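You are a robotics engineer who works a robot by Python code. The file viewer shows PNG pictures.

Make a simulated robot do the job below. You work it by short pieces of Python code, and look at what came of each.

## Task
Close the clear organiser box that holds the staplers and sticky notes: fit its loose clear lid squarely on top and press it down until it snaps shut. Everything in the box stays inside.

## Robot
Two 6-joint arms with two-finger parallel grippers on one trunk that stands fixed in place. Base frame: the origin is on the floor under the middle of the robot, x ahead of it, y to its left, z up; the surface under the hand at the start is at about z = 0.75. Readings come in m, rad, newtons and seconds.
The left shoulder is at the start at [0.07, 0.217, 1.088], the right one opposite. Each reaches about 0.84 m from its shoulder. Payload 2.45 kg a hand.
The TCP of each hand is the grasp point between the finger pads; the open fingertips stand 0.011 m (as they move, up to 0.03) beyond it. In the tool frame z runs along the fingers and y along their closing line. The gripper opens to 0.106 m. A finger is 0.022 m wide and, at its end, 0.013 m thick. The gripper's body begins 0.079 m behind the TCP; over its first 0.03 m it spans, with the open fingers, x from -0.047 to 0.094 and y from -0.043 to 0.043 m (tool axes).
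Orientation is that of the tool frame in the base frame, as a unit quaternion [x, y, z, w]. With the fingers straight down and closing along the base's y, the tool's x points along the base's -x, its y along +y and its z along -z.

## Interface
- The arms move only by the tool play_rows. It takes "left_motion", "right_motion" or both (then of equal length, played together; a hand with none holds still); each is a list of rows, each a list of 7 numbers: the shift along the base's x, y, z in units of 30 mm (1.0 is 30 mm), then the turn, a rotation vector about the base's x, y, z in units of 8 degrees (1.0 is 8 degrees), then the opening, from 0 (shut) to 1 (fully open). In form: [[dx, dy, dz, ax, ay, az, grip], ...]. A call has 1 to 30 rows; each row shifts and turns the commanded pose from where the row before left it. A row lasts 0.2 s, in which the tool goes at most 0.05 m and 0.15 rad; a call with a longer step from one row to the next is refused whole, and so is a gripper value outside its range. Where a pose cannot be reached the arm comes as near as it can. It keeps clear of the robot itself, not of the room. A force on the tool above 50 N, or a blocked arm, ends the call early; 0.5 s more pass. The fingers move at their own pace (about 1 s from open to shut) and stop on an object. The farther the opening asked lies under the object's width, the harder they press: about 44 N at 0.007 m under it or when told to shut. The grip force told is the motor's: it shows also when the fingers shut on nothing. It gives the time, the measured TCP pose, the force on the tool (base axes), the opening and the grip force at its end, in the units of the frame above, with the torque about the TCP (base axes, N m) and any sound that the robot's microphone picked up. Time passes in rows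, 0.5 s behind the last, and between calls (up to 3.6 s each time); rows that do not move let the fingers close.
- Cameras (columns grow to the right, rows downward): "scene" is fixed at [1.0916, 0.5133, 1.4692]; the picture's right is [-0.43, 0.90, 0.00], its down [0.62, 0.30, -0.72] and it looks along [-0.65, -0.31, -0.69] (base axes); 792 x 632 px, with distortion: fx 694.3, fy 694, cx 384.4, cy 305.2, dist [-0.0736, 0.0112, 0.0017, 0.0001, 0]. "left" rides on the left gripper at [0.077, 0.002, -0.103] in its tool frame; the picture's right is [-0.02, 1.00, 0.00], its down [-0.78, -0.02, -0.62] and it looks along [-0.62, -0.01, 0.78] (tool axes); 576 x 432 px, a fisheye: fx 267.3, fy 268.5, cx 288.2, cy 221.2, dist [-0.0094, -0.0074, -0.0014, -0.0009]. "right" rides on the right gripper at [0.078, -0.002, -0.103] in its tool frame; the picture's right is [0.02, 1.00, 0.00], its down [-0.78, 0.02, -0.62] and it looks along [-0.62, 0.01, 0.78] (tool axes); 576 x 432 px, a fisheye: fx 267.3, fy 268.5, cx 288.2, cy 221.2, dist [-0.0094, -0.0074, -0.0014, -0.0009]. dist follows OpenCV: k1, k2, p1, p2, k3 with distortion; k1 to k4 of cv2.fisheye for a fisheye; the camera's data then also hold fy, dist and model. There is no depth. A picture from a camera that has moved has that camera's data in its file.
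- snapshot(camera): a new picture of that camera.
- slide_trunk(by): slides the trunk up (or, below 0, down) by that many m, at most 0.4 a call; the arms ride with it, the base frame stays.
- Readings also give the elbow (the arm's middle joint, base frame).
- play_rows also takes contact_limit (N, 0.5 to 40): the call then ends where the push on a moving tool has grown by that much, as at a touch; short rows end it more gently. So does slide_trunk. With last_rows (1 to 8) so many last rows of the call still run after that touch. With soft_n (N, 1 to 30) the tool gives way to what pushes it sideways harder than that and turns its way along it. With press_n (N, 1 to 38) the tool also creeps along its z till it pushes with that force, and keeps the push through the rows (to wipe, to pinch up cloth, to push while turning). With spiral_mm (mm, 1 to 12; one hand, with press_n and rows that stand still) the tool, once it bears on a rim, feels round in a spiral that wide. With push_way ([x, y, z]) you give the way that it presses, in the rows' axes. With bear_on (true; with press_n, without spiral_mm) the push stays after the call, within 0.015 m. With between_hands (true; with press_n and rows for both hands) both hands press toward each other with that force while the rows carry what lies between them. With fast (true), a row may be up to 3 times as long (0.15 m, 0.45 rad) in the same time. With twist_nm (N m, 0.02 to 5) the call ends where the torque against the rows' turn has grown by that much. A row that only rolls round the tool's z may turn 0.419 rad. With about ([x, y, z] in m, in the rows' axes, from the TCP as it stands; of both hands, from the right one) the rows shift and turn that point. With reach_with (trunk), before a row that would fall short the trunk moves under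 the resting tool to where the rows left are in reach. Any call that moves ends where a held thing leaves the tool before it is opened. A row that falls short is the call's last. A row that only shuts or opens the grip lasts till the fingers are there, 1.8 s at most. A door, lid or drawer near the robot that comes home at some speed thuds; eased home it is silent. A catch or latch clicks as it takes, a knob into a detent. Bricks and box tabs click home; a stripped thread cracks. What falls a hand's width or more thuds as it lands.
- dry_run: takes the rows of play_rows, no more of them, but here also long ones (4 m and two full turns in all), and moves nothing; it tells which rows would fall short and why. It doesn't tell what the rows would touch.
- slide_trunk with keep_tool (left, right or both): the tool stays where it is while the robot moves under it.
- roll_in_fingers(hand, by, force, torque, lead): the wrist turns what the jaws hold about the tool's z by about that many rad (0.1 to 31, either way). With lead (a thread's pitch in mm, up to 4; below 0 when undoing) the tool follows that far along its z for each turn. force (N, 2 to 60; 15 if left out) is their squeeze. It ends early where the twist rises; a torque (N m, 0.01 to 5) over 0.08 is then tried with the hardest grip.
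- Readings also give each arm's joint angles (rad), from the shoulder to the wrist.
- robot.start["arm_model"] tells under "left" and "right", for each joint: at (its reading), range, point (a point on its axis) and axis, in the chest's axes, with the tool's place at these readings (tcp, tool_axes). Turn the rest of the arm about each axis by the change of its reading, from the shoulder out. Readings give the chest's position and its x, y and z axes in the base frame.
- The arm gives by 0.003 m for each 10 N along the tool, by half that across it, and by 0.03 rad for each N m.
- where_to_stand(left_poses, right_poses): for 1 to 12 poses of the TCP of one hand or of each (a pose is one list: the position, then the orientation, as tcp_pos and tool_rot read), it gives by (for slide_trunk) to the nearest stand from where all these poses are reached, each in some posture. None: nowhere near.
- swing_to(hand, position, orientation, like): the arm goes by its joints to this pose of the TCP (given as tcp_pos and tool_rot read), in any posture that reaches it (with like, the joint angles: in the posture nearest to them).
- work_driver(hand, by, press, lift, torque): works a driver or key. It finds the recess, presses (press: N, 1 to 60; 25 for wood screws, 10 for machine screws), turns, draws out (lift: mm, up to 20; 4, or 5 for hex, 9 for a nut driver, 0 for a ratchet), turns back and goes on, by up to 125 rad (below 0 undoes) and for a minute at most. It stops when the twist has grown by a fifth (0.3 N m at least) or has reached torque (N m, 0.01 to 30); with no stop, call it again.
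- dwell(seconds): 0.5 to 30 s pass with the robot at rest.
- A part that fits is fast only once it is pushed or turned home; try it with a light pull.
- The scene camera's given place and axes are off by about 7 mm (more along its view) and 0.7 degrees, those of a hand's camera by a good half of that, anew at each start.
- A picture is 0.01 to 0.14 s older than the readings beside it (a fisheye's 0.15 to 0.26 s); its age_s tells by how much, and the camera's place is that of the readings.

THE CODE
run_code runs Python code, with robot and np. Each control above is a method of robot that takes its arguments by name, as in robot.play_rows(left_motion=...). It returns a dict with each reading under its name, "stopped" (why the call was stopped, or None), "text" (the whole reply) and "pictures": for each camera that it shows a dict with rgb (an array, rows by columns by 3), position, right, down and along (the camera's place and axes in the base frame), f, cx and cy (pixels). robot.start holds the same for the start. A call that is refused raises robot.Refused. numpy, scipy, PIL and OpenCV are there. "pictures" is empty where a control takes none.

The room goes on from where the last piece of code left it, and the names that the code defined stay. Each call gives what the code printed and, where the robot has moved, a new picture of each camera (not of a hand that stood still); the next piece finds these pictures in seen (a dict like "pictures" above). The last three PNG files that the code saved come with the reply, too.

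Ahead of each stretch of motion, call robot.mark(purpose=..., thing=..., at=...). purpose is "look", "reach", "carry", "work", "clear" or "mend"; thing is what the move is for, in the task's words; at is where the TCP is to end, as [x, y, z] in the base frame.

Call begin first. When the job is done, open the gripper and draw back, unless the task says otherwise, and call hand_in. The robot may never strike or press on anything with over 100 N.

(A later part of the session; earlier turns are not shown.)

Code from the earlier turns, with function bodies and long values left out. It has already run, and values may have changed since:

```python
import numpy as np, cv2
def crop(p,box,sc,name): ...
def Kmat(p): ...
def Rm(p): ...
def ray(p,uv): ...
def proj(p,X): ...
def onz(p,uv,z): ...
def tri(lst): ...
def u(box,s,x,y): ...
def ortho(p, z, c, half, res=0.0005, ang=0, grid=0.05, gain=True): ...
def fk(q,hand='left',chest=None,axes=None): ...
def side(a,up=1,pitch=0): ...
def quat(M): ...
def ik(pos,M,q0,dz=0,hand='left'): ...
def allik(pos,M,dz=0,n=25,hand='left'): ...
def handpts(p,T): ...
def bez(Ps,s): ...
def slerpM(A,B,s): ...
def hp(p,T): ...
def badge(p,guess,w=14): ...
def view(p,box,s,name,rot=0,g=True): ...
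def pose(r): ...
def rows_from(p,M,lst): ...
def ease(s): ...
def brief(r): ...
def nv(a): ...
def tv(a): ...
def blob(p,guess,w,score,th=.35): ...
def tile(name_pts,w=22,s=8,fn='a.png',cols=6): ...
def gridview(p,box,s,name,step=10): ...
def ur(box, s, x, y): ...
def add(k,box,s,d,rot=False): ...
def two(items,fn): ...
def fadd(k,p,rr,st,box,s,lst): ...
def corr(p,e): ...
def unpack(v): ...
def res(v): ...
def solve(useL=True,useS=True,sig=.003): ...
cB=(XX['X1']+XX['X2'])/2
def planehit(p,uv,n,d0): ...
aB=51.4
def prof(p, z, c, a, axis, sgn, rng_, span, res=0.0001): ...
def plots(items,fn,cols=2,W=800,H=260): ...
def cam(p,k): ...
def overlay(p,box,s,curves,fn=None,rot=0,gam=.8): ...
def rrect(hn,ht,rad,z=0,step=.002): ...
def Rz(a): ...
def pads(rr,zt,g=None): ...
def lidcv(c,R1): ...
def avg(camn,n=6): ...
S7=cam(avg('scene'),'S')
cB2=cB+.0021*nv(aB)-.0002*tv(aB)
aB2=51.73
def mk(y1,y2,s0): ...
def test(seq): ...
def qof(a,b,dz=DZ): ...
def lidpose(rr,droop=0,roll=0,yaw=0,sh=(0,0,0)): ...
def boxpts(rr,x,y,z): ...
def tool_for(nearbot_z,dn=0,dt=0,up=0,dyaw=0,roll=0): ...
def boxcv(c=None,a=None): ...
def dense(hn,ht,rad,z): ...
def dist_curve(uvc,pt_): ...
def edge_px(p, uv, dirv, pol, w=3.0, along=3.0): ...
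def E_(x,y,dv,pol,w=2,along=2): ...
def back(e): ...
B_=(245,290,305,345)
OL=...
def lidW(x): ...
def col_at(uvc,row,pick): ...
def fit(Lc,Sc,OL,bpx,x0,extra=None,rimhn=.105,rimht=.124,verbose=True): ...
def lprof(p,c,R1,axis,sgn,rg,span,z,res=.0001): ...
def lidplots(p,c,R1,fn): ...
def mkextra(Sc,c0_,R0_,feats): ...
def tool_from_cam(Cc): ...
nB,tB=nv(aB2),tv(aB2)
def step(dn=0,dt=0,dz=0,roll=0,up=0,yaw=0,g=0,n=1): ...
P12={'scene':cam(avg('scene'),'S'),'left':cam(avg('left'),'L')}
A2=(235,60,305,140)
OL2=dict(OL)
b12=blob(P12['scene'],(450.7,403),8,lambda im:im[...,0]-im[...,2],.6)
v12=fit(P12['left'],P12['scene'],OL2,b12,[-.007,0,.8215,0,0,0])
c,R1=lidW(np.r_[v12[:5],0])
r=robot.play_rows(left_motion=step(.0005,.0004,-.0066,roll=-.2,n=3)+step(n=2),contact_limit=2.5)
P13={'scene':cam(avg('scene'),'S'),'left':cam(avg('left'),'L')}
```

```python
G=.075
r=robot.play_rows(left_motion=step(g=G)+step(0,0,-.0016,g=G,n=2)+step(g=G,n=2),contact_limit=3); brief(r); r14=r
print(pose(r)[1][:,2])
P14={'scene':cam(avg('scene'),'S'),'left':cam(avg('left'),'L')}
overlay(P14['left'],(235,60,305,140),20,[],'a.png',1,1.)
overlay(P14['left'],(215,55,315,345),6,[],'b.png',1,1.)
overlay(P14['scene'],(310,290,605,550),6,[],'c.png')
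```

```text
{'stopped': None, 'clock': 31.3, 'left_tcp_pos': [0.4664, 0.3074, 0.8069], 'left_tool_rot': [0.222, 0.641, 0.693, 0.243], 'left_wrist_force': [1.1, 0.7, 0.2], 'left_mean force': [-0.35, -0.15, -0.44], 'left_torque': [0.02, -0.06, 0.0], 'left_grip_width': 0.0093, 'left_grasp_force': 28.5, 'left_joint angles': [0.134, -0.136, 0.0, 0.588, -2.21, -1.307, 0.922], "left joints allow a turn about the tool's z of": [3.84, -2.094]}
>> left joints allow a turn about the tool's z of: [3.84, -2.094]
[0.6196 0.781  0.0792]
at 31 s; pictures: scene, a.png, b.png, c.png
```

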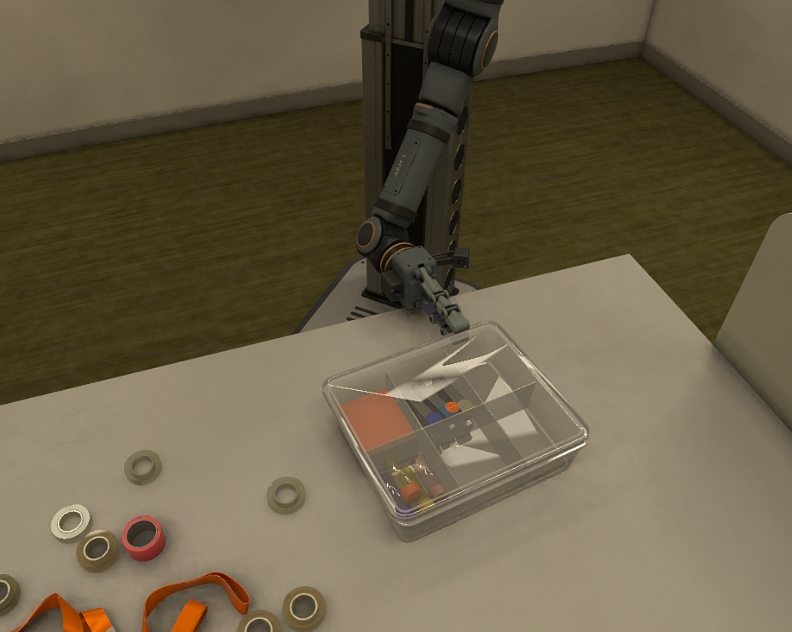

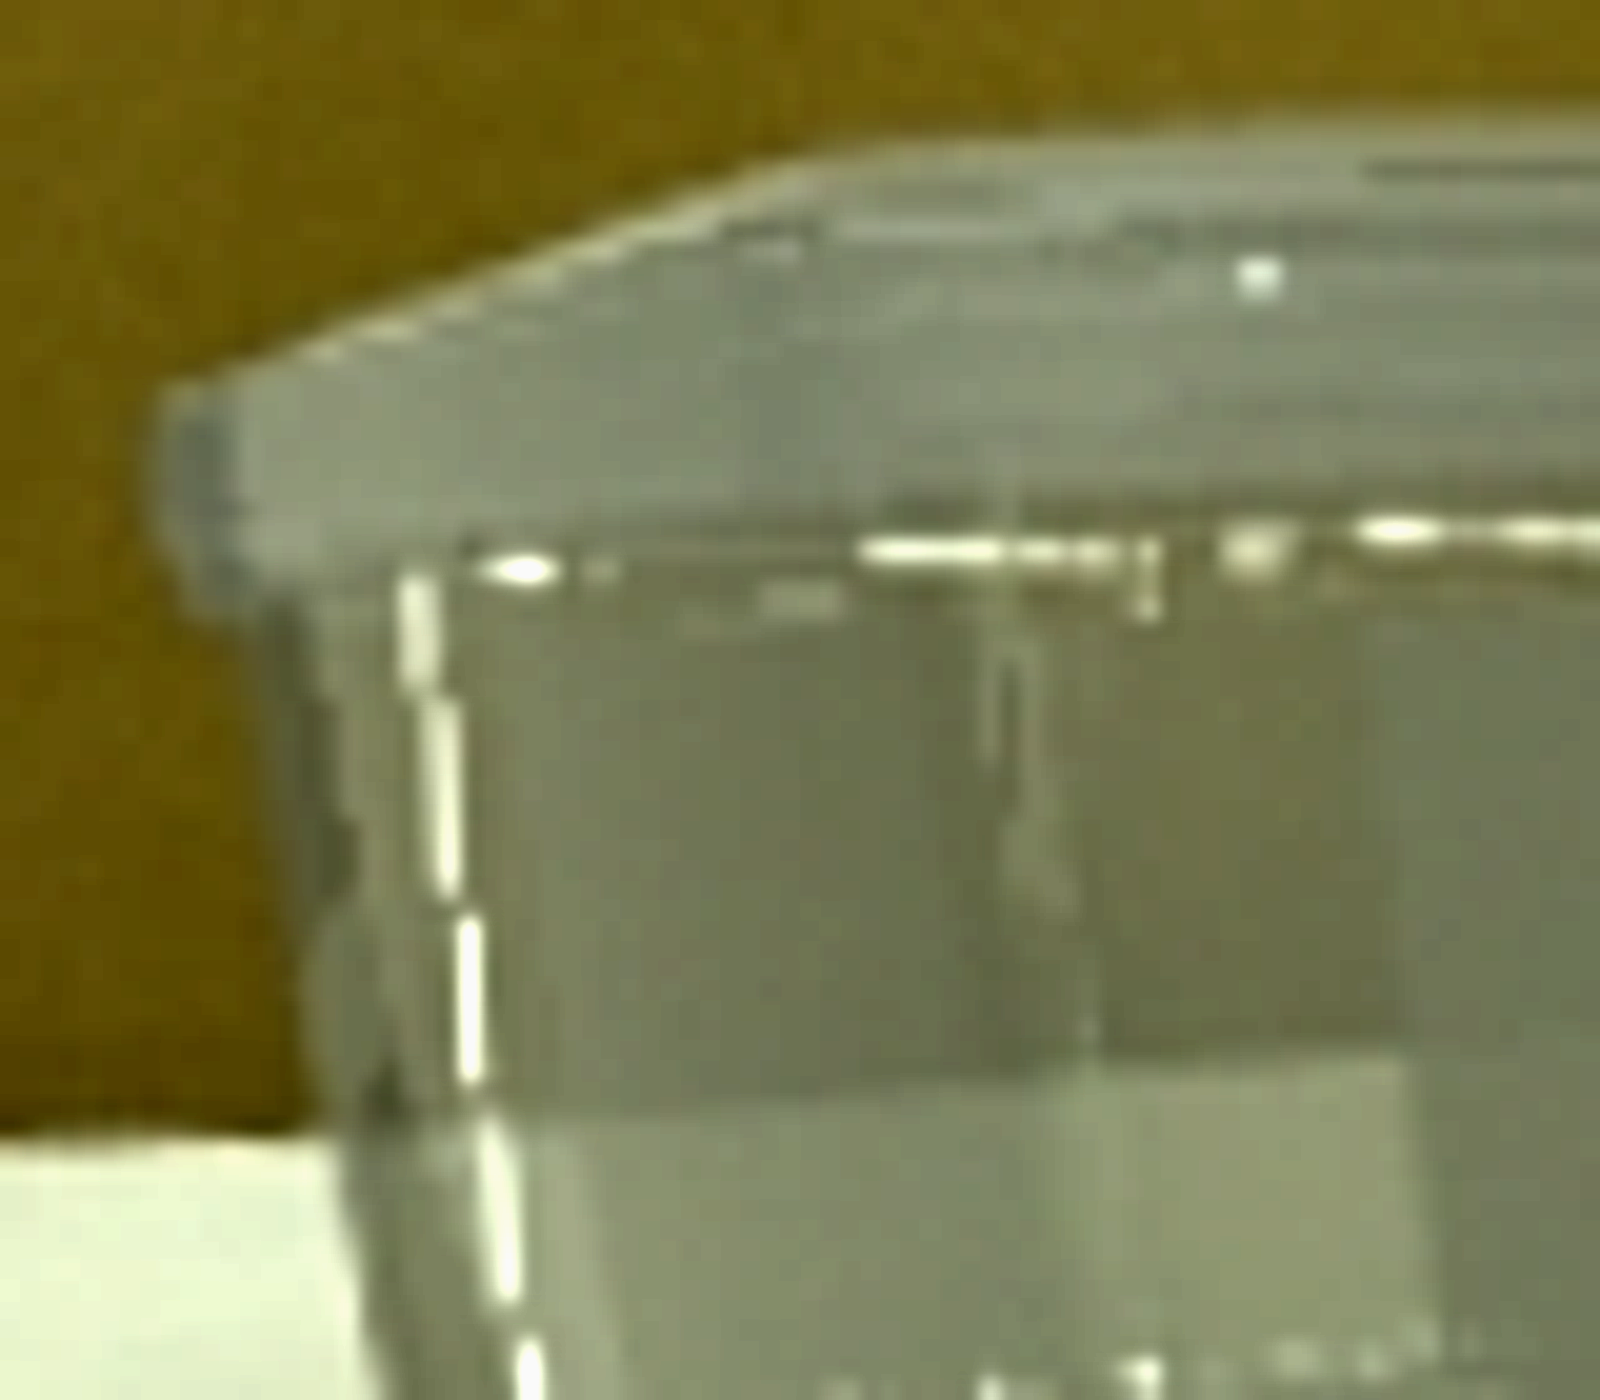

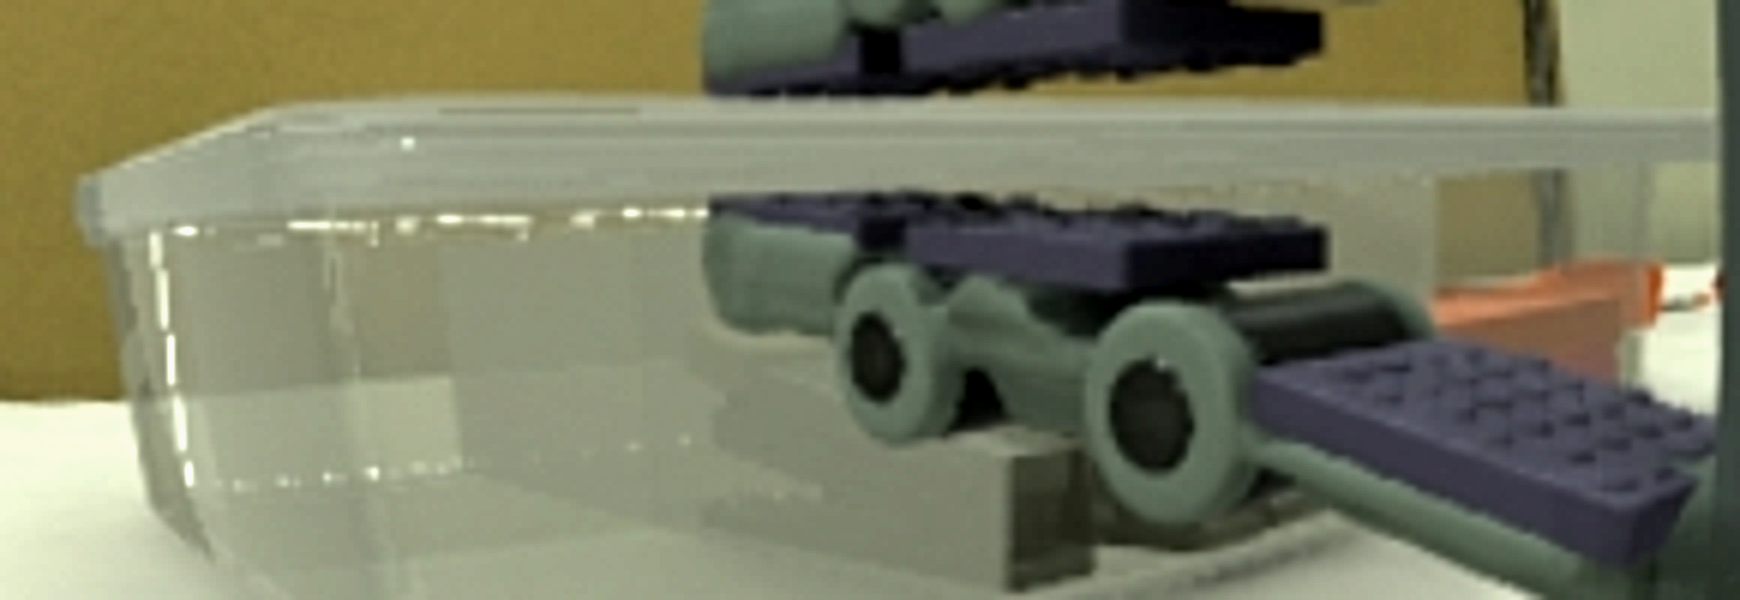

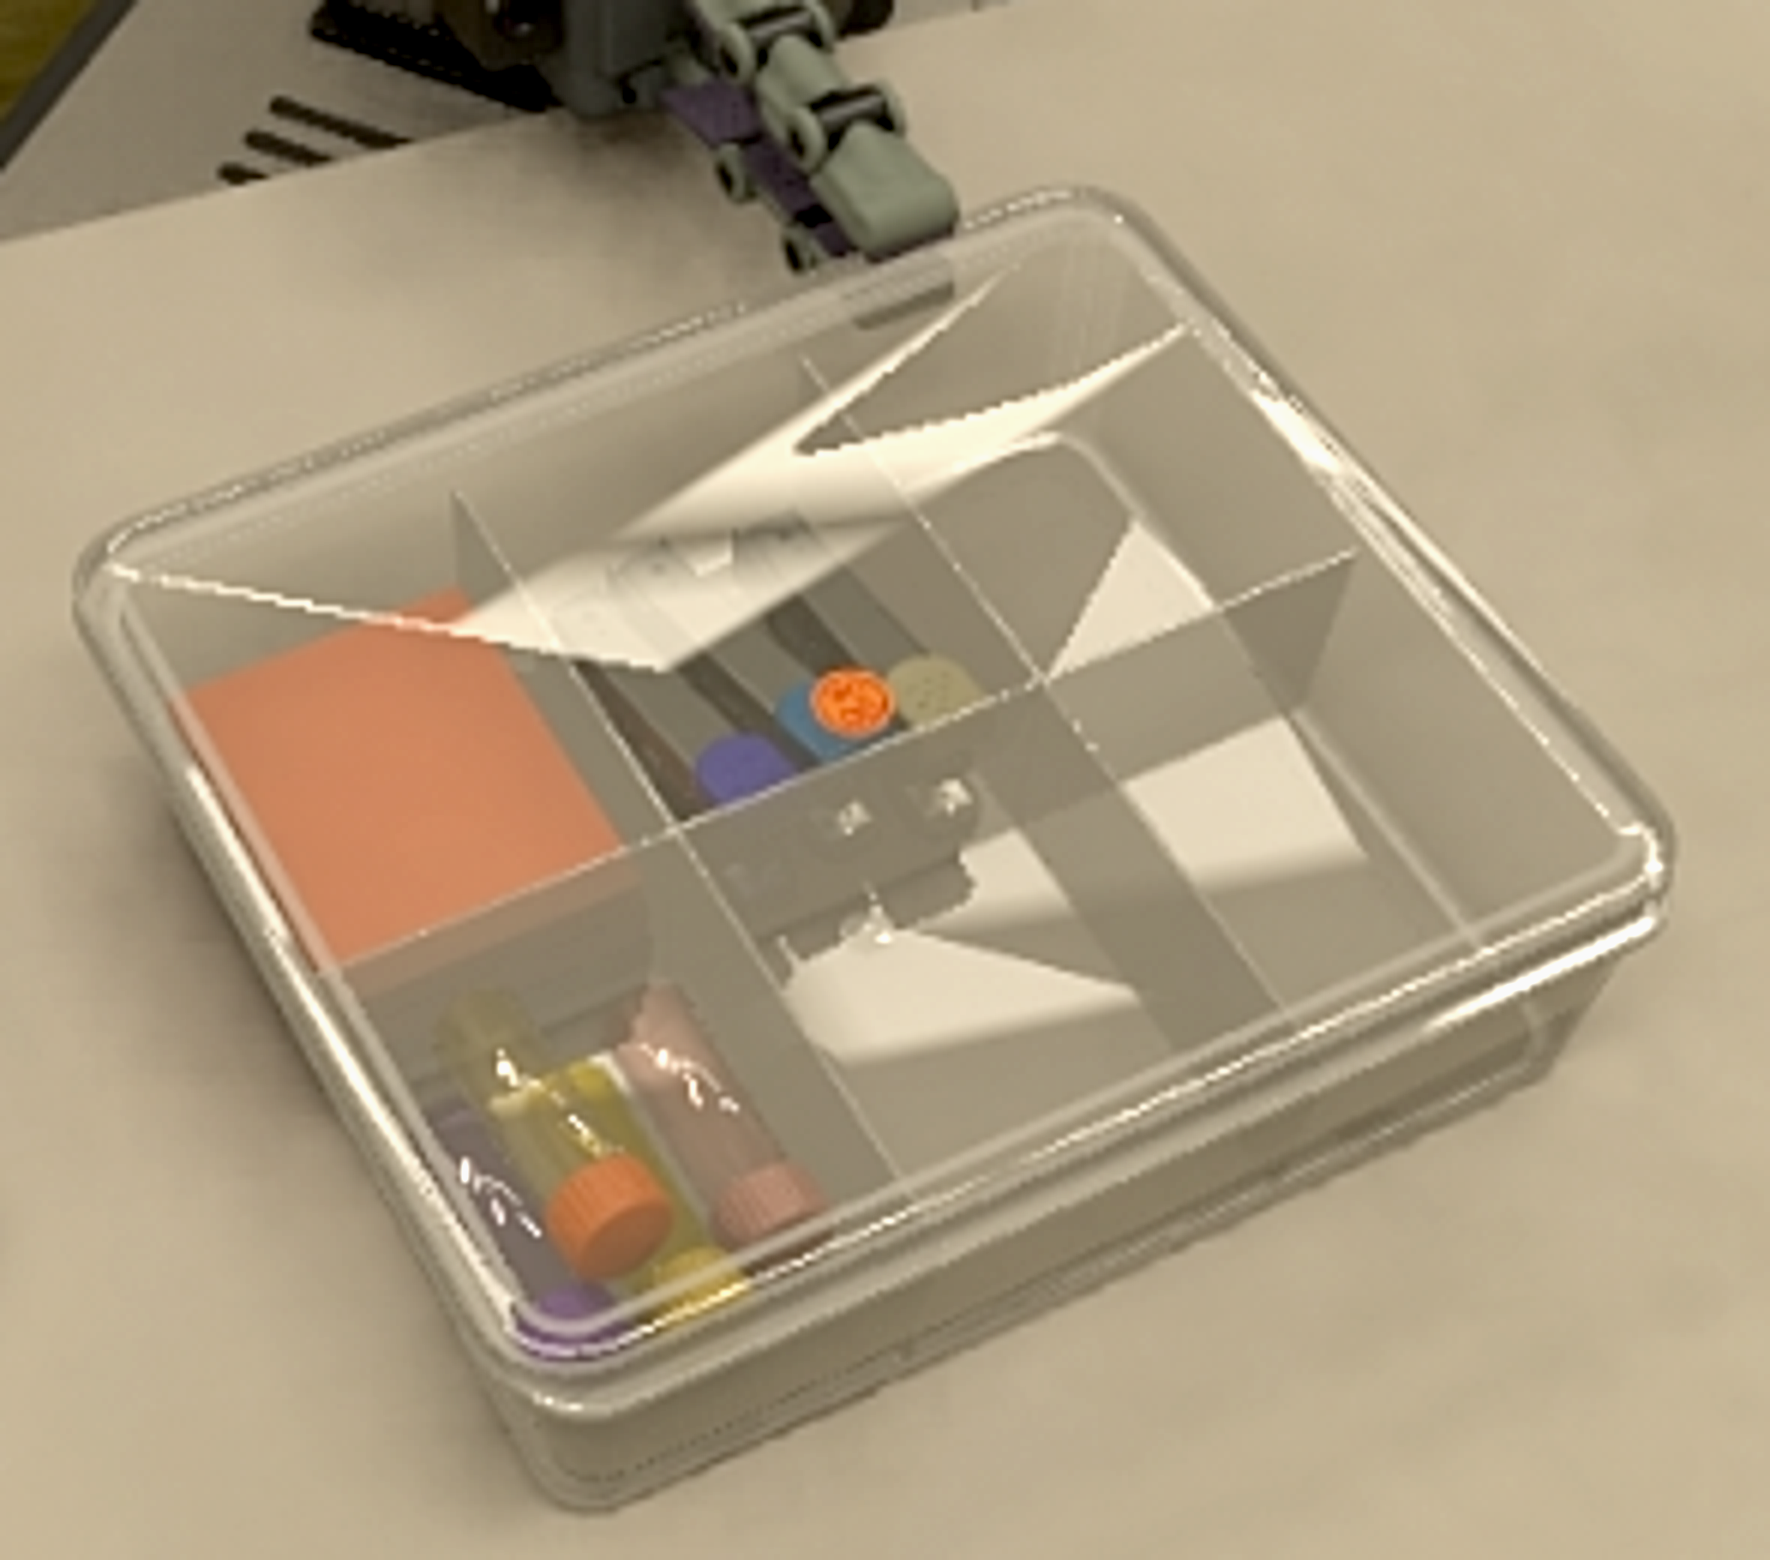

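```python
b14=blob(P14['scene'],(451.7,406.6),8,lambda im:im[...,0]-im[...,2],.6)
x=onz(P14['scene'],b14,.8139)[0]-cB2; print(b14,'dn',x@nB,'dt',x@tB)
r=robot.play_rows(left_motion=step(.0065,0,0,g=G,n=7)+step(g=G,n=2),contact_limit=2); brief(r); r15=r
P15={'scene':cam(avg('scene'),'S'),'left':cam(avg('left'),'L')}
overlay(P15['left'],(235,60,305,140),20,[],'a.png',1,1.)
overlay(P15['left'],(215,55,315,345),6,[],'b.png',1,1.)
overlay(P15['scene'],(310,290,605,550),6,[],'c.png')
```

```text
[451.8102 406.357 ] dn -0.005393615290080217 dt -0.00041659643332054544
{'stopped': "stopped in row 8 (left hand): the force on the tool changed by as much as was asked; the commanded pose now lies on the row's line, as far along as the tool got", 'clock': 33.3, 'left_tcp_pos': [0.4688, 0.3107, 0.8076], 'left_tool_rot': [0.223, 0.64, 0.694, 0.243], 'left_wrist_force': [-0.5, -0.5, 1.5], 'left_torque': [0.02, -0.09, 0.03], 'left_grip_width': 0.0093, 'left_grasp_force': 27.7, 'left_joint angles': [0.15, -0.129, 0.0, 0.564, -2.211, -1.311, 0.934], "left joints allow a turn about the tool's z of": [3.84, -2.094]}
>> left joints allow a turn about the tool's z of: [3.84, -2.094]
>> stopped in row 8 (left hand): the force on the tool changed by as much as was asked; the commanded pose now lies on the row's line, as far along as the tool got
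at 33 s; pictures: scene, left, a.png, b.png, c.png
```

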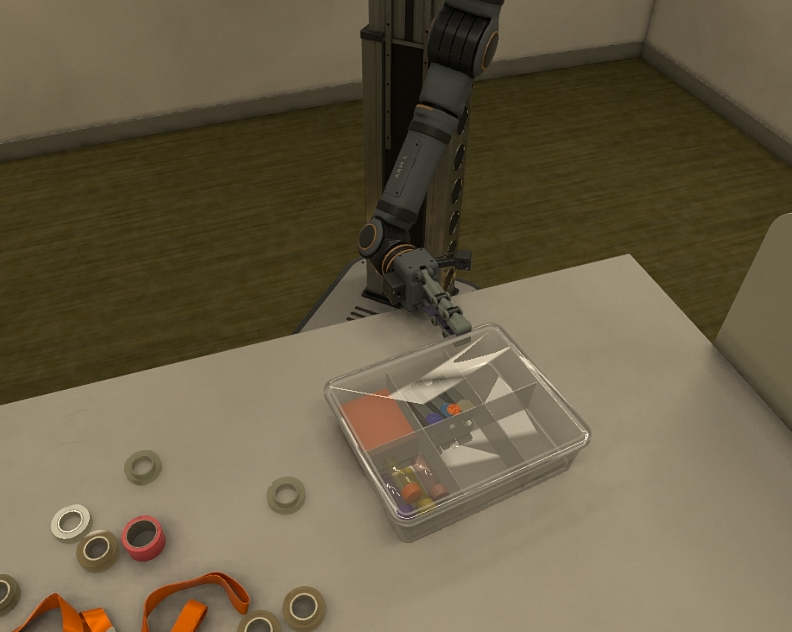

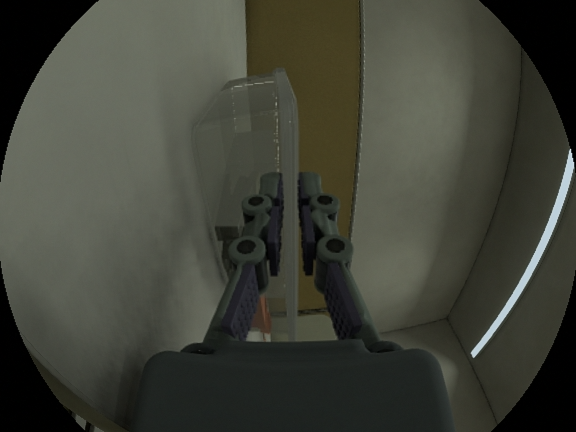

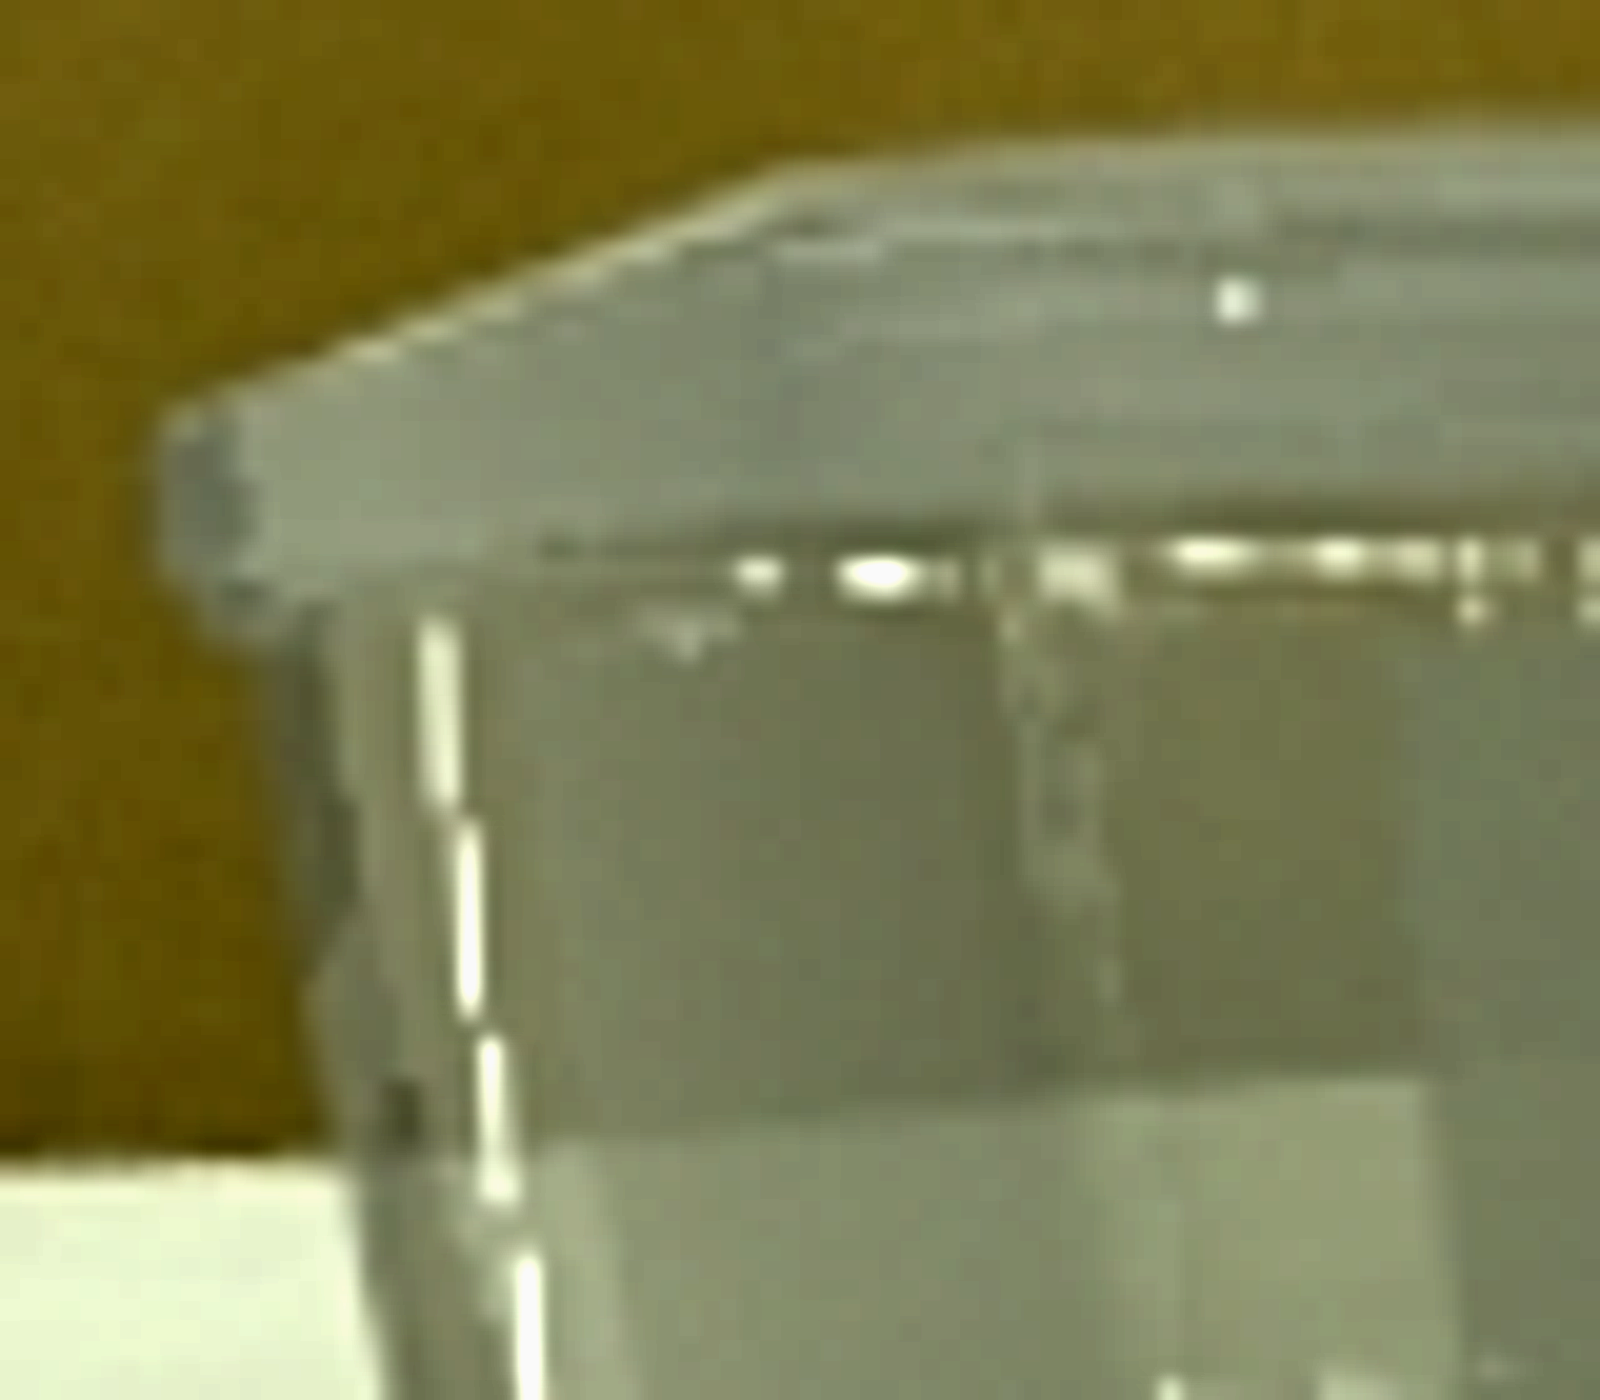

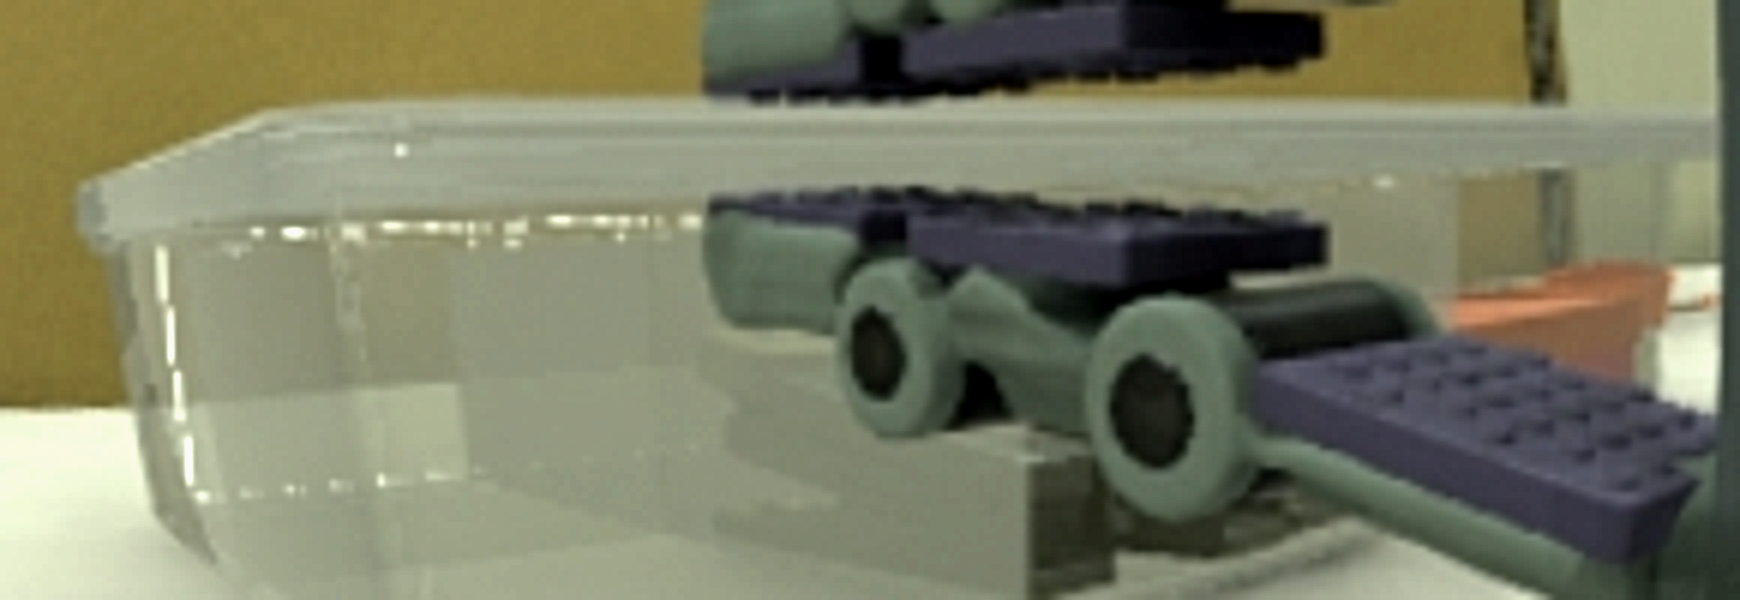

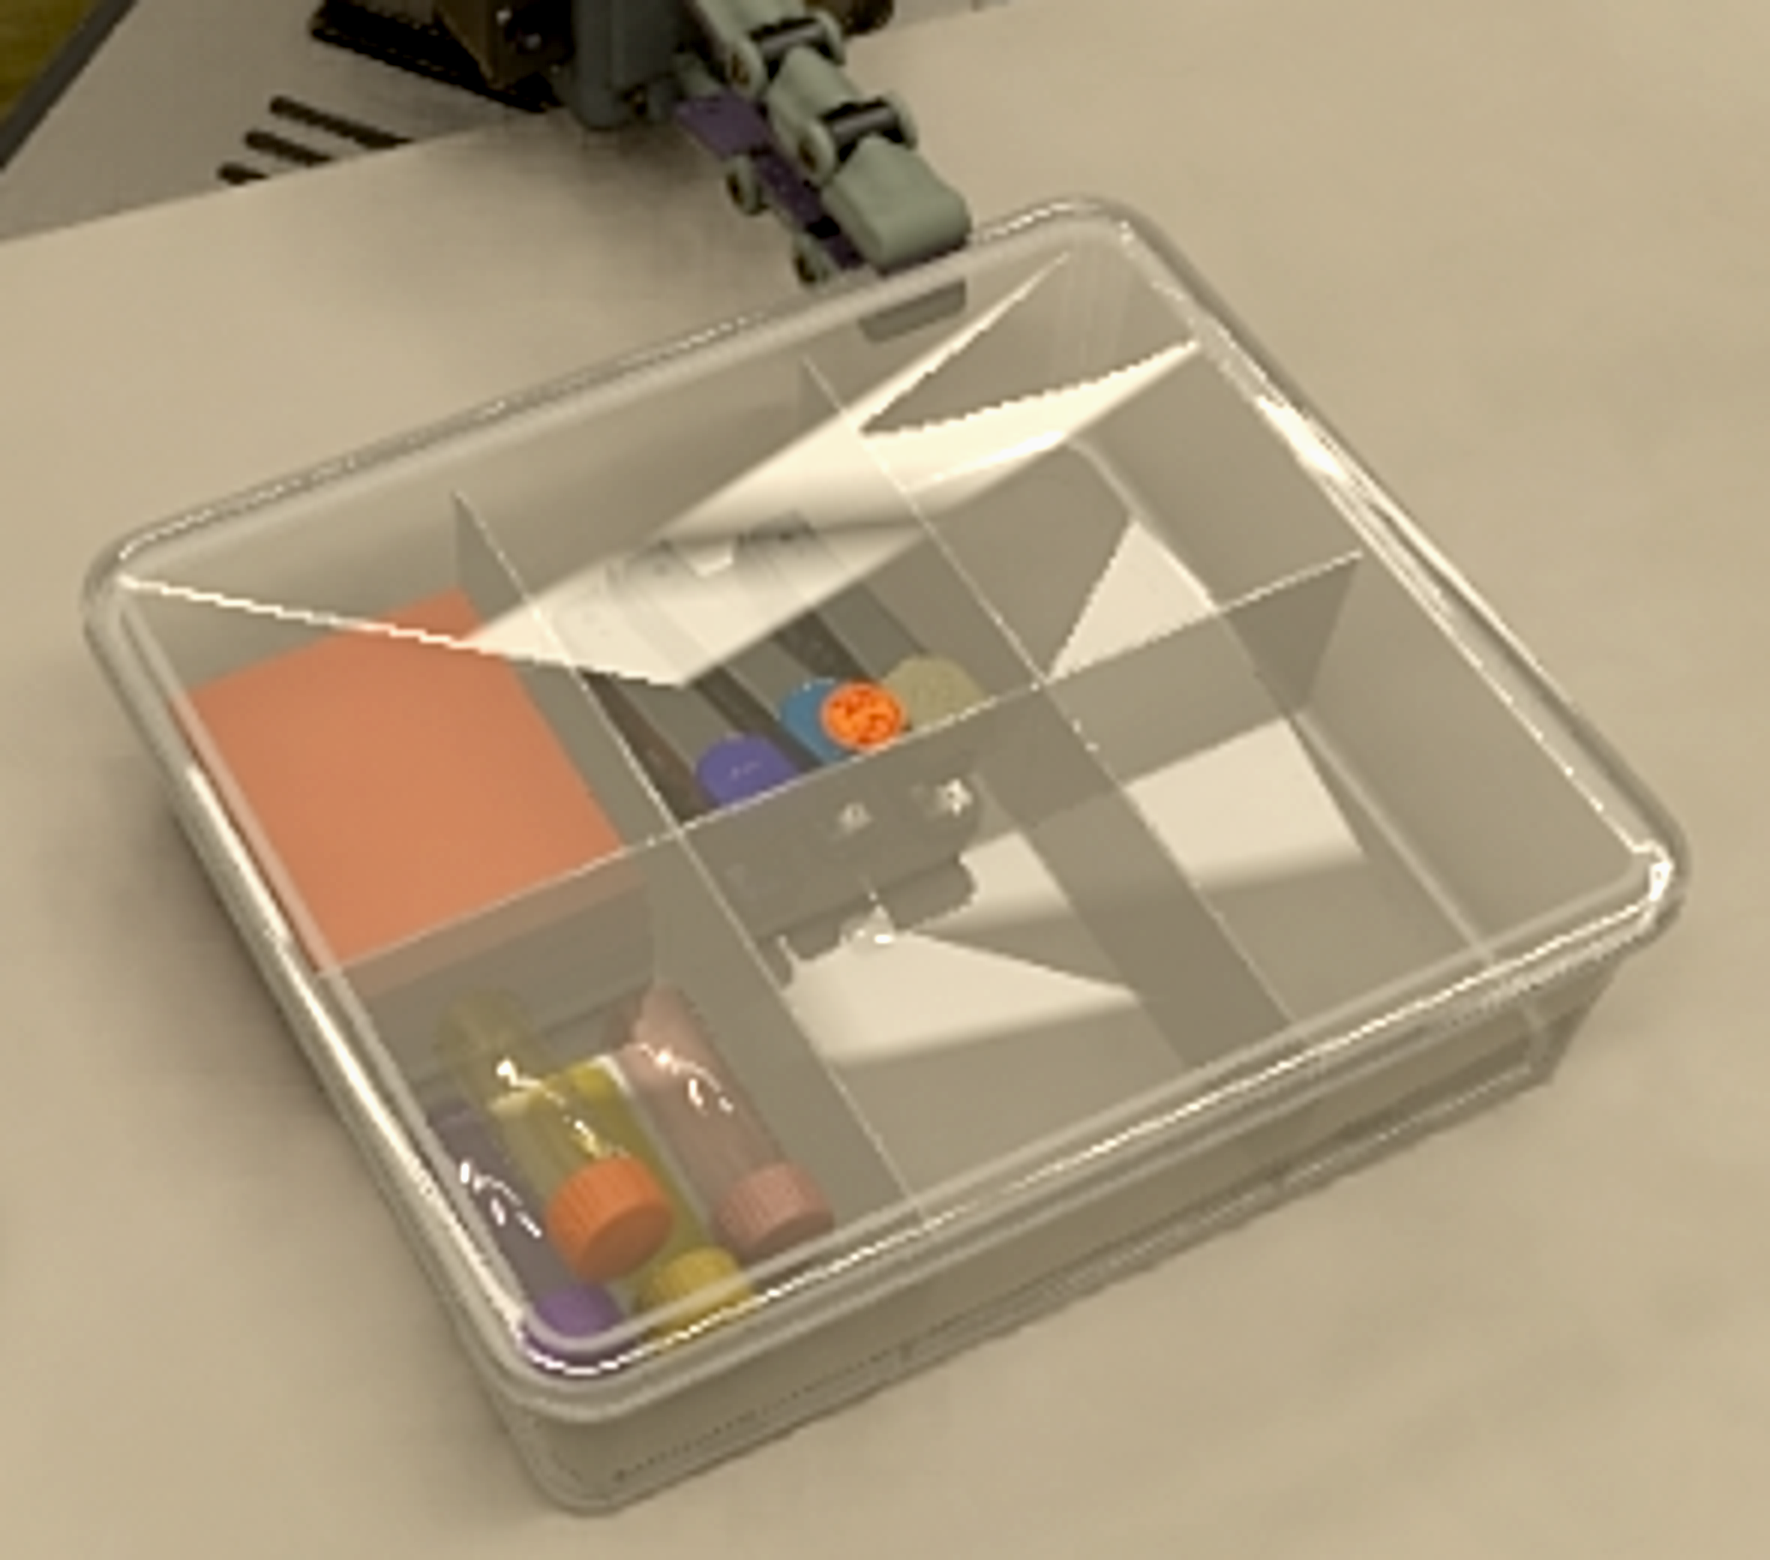

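```python
def boxshift(p,ref=None):
    # divider lines against the reference picture
    o=[]
    for ax,sg,rg,sp in ((0,1,(-.006,.006),(.085,.105)),(0,1,(-.006,.006),(-.1,-.075)),(1,1,(.036,.048),(.02,.06)),(1,-1,(.036,.048),(.01,.05)),(1,-1,(.036,.048),(-.09,-.06))):
        pk=[]
        for q in (S7,p):
            d,y=prof(q,.8005,cB,aB,ax,sg,rg,sp); g=np.abs(np.gradient(cv2.GaussianBlur(y[None],(0,0),3)[0])); 
            pk.append((d,np.gradient(cv2.GaussianBlur(y[None],(0,0),3)[0])))
        cc=[np.dot(pk[0][1][30:-30],np.roll(pk[1][1],-k)[30:-30]) for k in range(-30,31)]
        o.append(sg*(np.argmax(cc)-30)*.1)
    return o
print('box shift mm (n left, n right, t, t, t near)',boxshift(P14['scene']),boxshift(P15['scene']))
b15=blob(P15['scene'],(453.3,409),8,lambda im:im[...,0]-im[...,2],.6)
for z in (.8135,.8142,.815):
    x=onz(P15['scene'],b15,z)[0]-cB2; print(b15,z,'dn',x@nB,'dt',x@tB)
x=onz(P15['scene'],b15,.8142)[0]-cB2
c,R1=lidW([x@nB,x@tB,.816,0,1.5,0])
plots(lidplots(P15['scene'],c,R1,None),'a.png')
overlay(P15['scene'],(540,400,600,465),20,[],'b.png'); overlay(P15['scene'],(375,480,445,548),20,[],'c.png')
```

```text
box shift mm (n left, n right, t, t, t near) [np.float64(-0.1), np.float64(0.2), np.float64(0.0), np.float64(0.0), np.float64(-0.1)] [np.float64(0.6000000000000001), np.float64(0.4), np.float64(-0.1), np.float64(0.0), np.float64(0.2)]
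[453.6854 408.8783] 0.8135 dn -0.0014431167030001637 dt -0.00011455346885977997
[453.6854 408.8783] 0.8142 dn -0.0009985773376202578 dt -0.00042792648143640444
[453.6854 408.8783] 0.815 dn -0.0004905323486146289 dt -0.0007860670672382636
at 33 s; pictures: a.png, b.png, c.png
```

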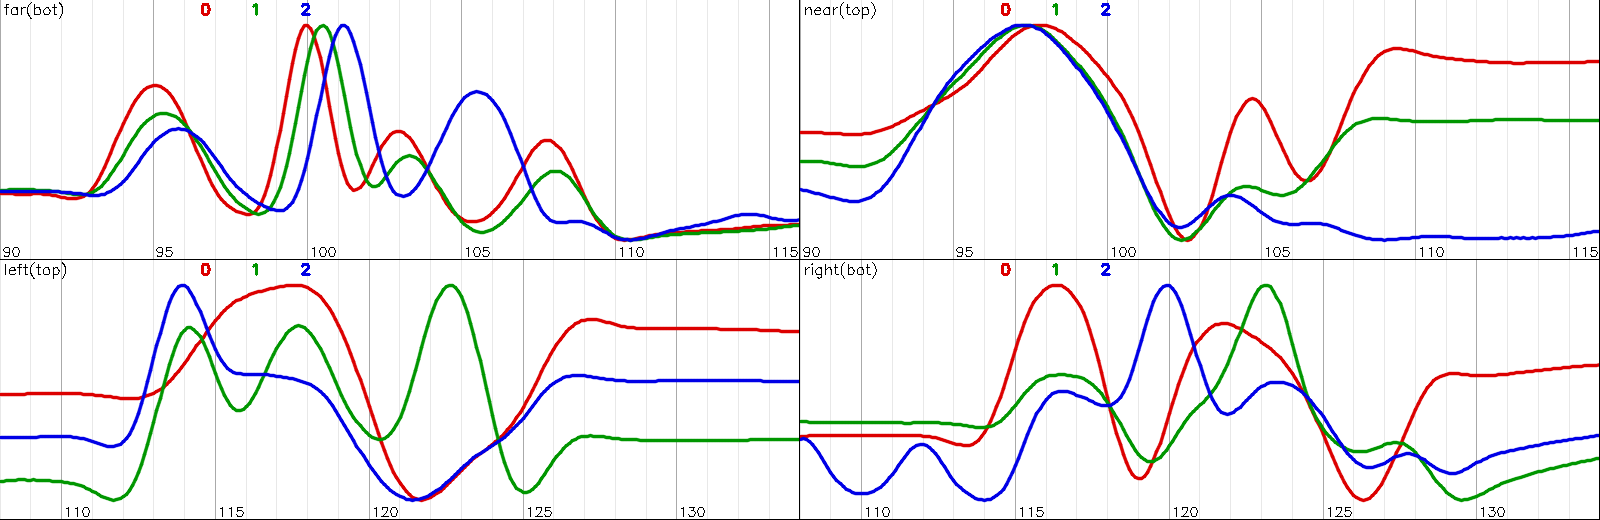

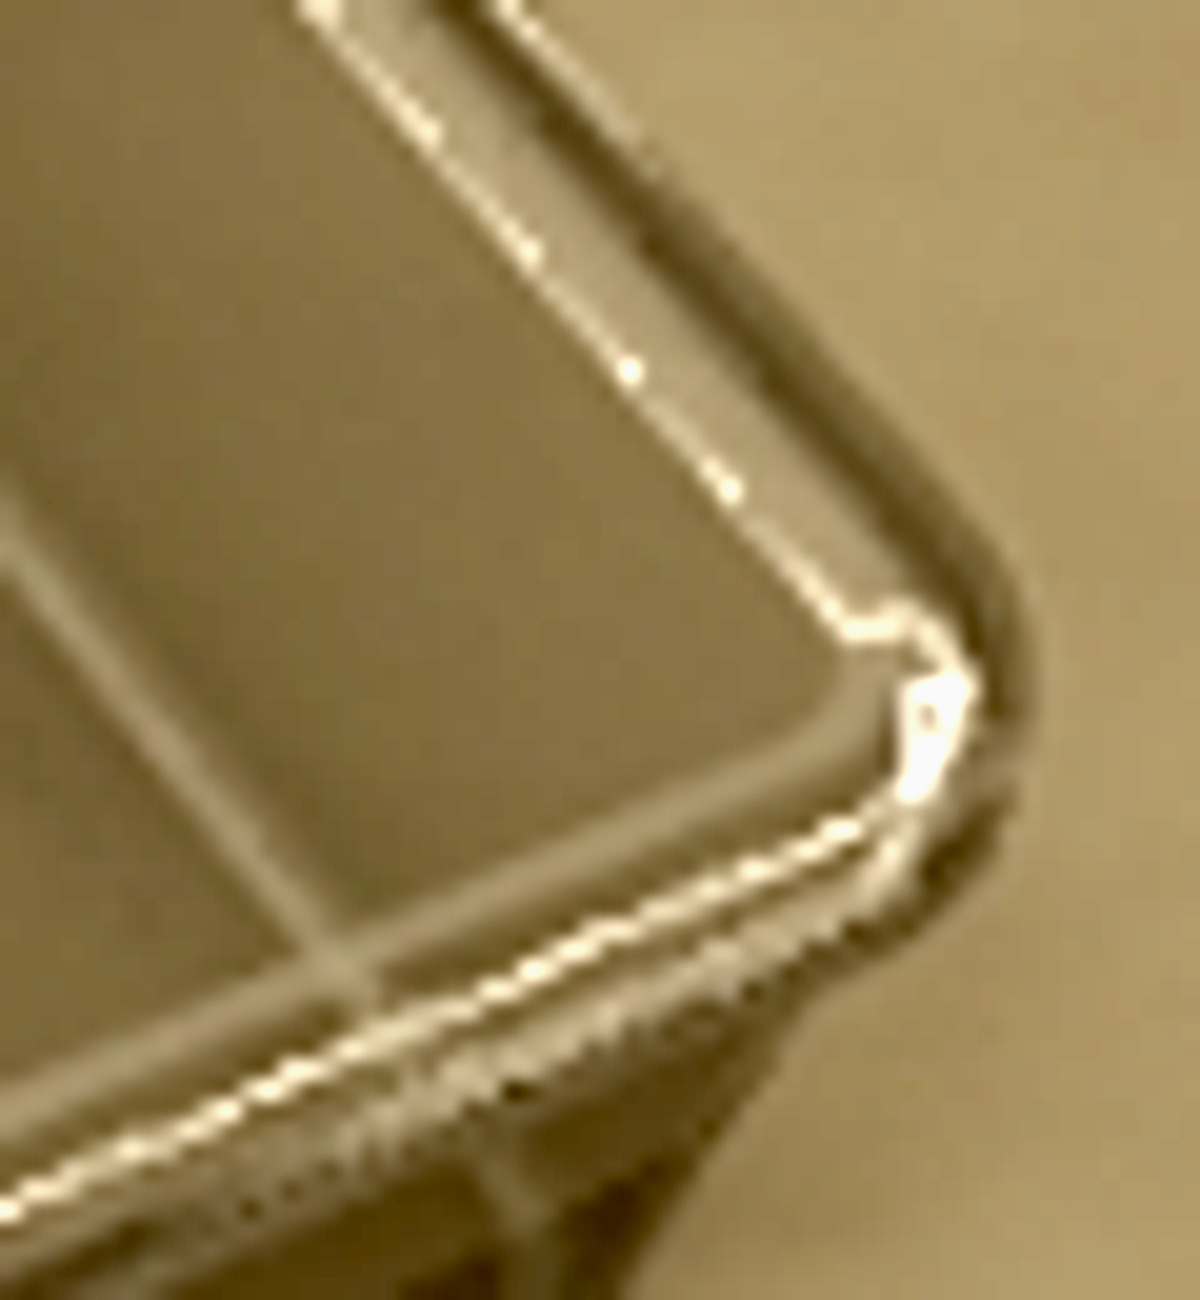

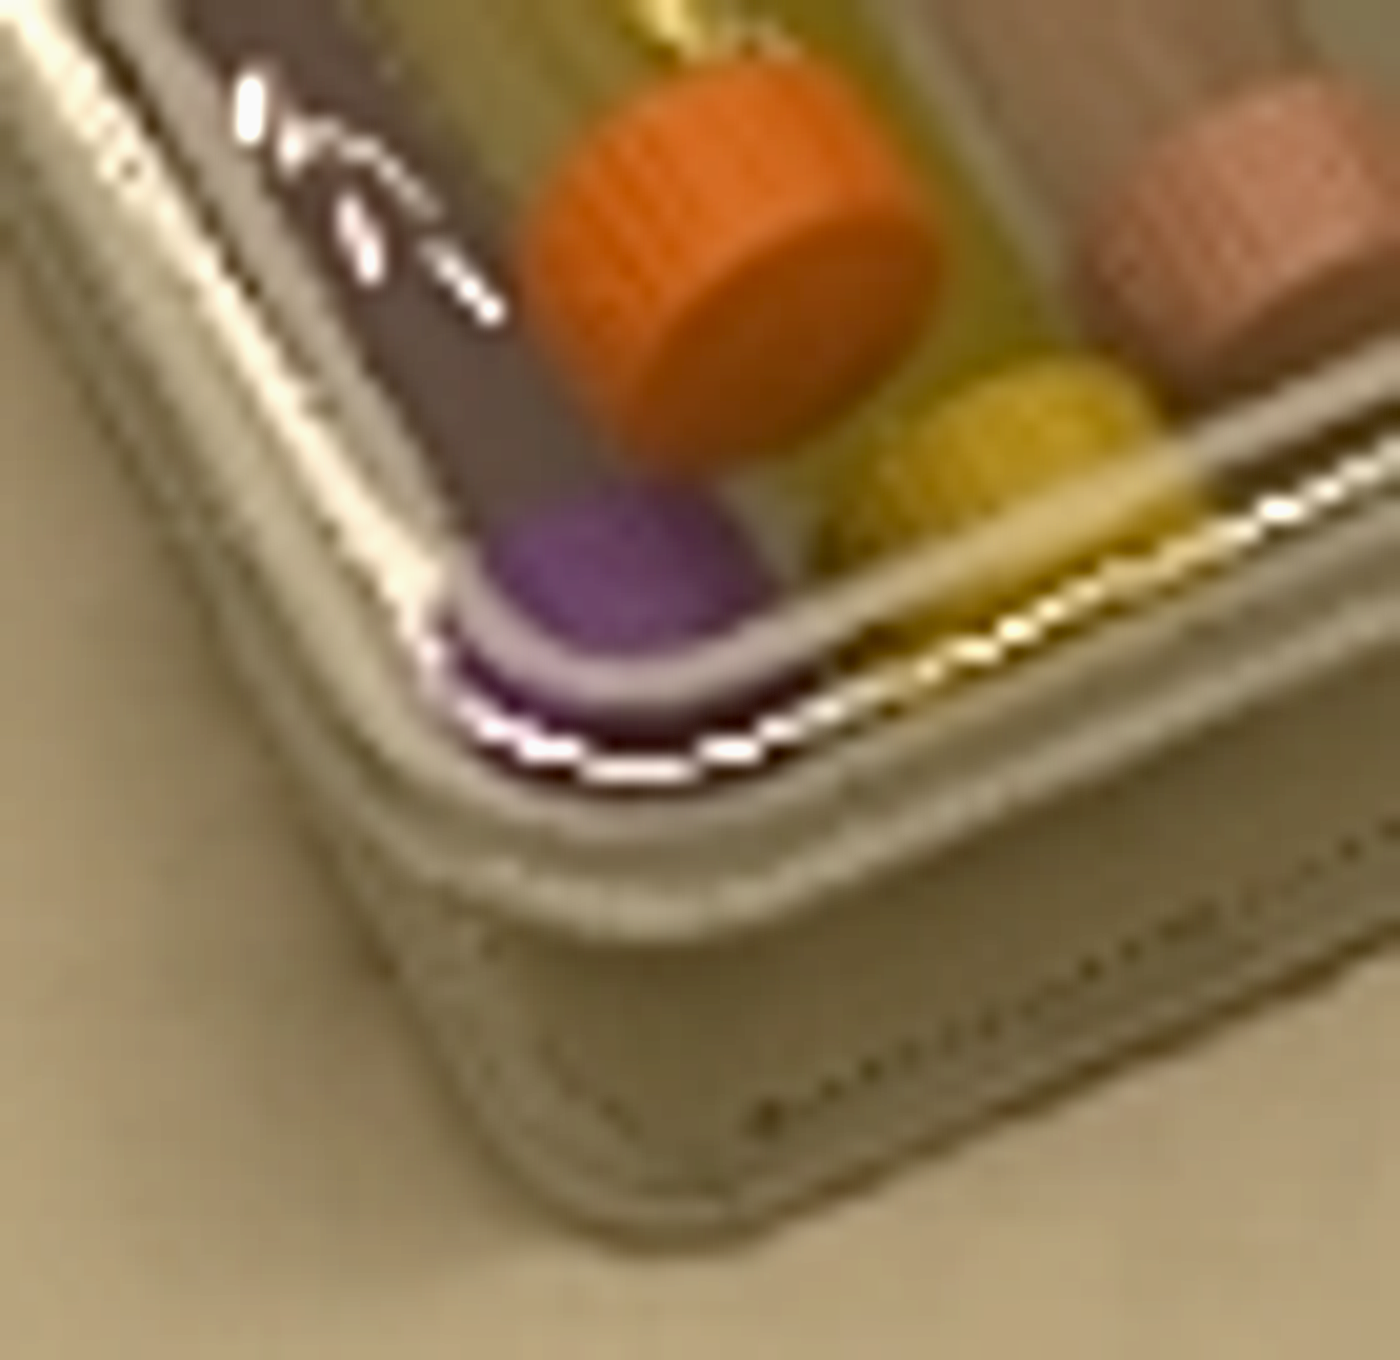

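```python
p,M=pose(r)
robot.mark(purpose='clear',thing='clear lid',at=[float(v) for v in p-.013*nB])
r=robot.play_rows(left_motion=step(g=.2)+step(-.013,0,0,g=.2,n=3)); brief(r); r16=r
P16={'scene':cam(avg('scene'),'S'),'left':cam(avg('left'),'L')}
overlay(P16['left'],(235,60,305,140),20,[],'a.png',1,1.)
overlay(P16['left'],(215,55,315,345),6,[],'b.png',1,1.)
overlay(P16['scene'],(310,290,605,550),6,[],'c.png')
```

```text
{'stopped': None, 'clock': 34.9, 'left_tcp_pos': [0.4595, 0.3003, 0.8079], 'left_tool_rot': [0.224, 0.64, 0.693, 0.243], 'left_wrist_force': [0.4, 0.0, 0.1], 'left_torque': [-0.02, 0.02, 0.02], 'left_grip_width': 0.0211, 'left_grasp_force': 0.0, 'left_joint angles': [0.106, -0.148, 0.0, 0.623, -2.222, -1.311, 0.911], "left joints allow a turn about the tool's z of": [3.84, -2.094]}
>> left joints allow a turn about the tool's z of: [3.84, -2.094]
at 35 s; pictures: scene, left, a.png, b.png, c.png
```

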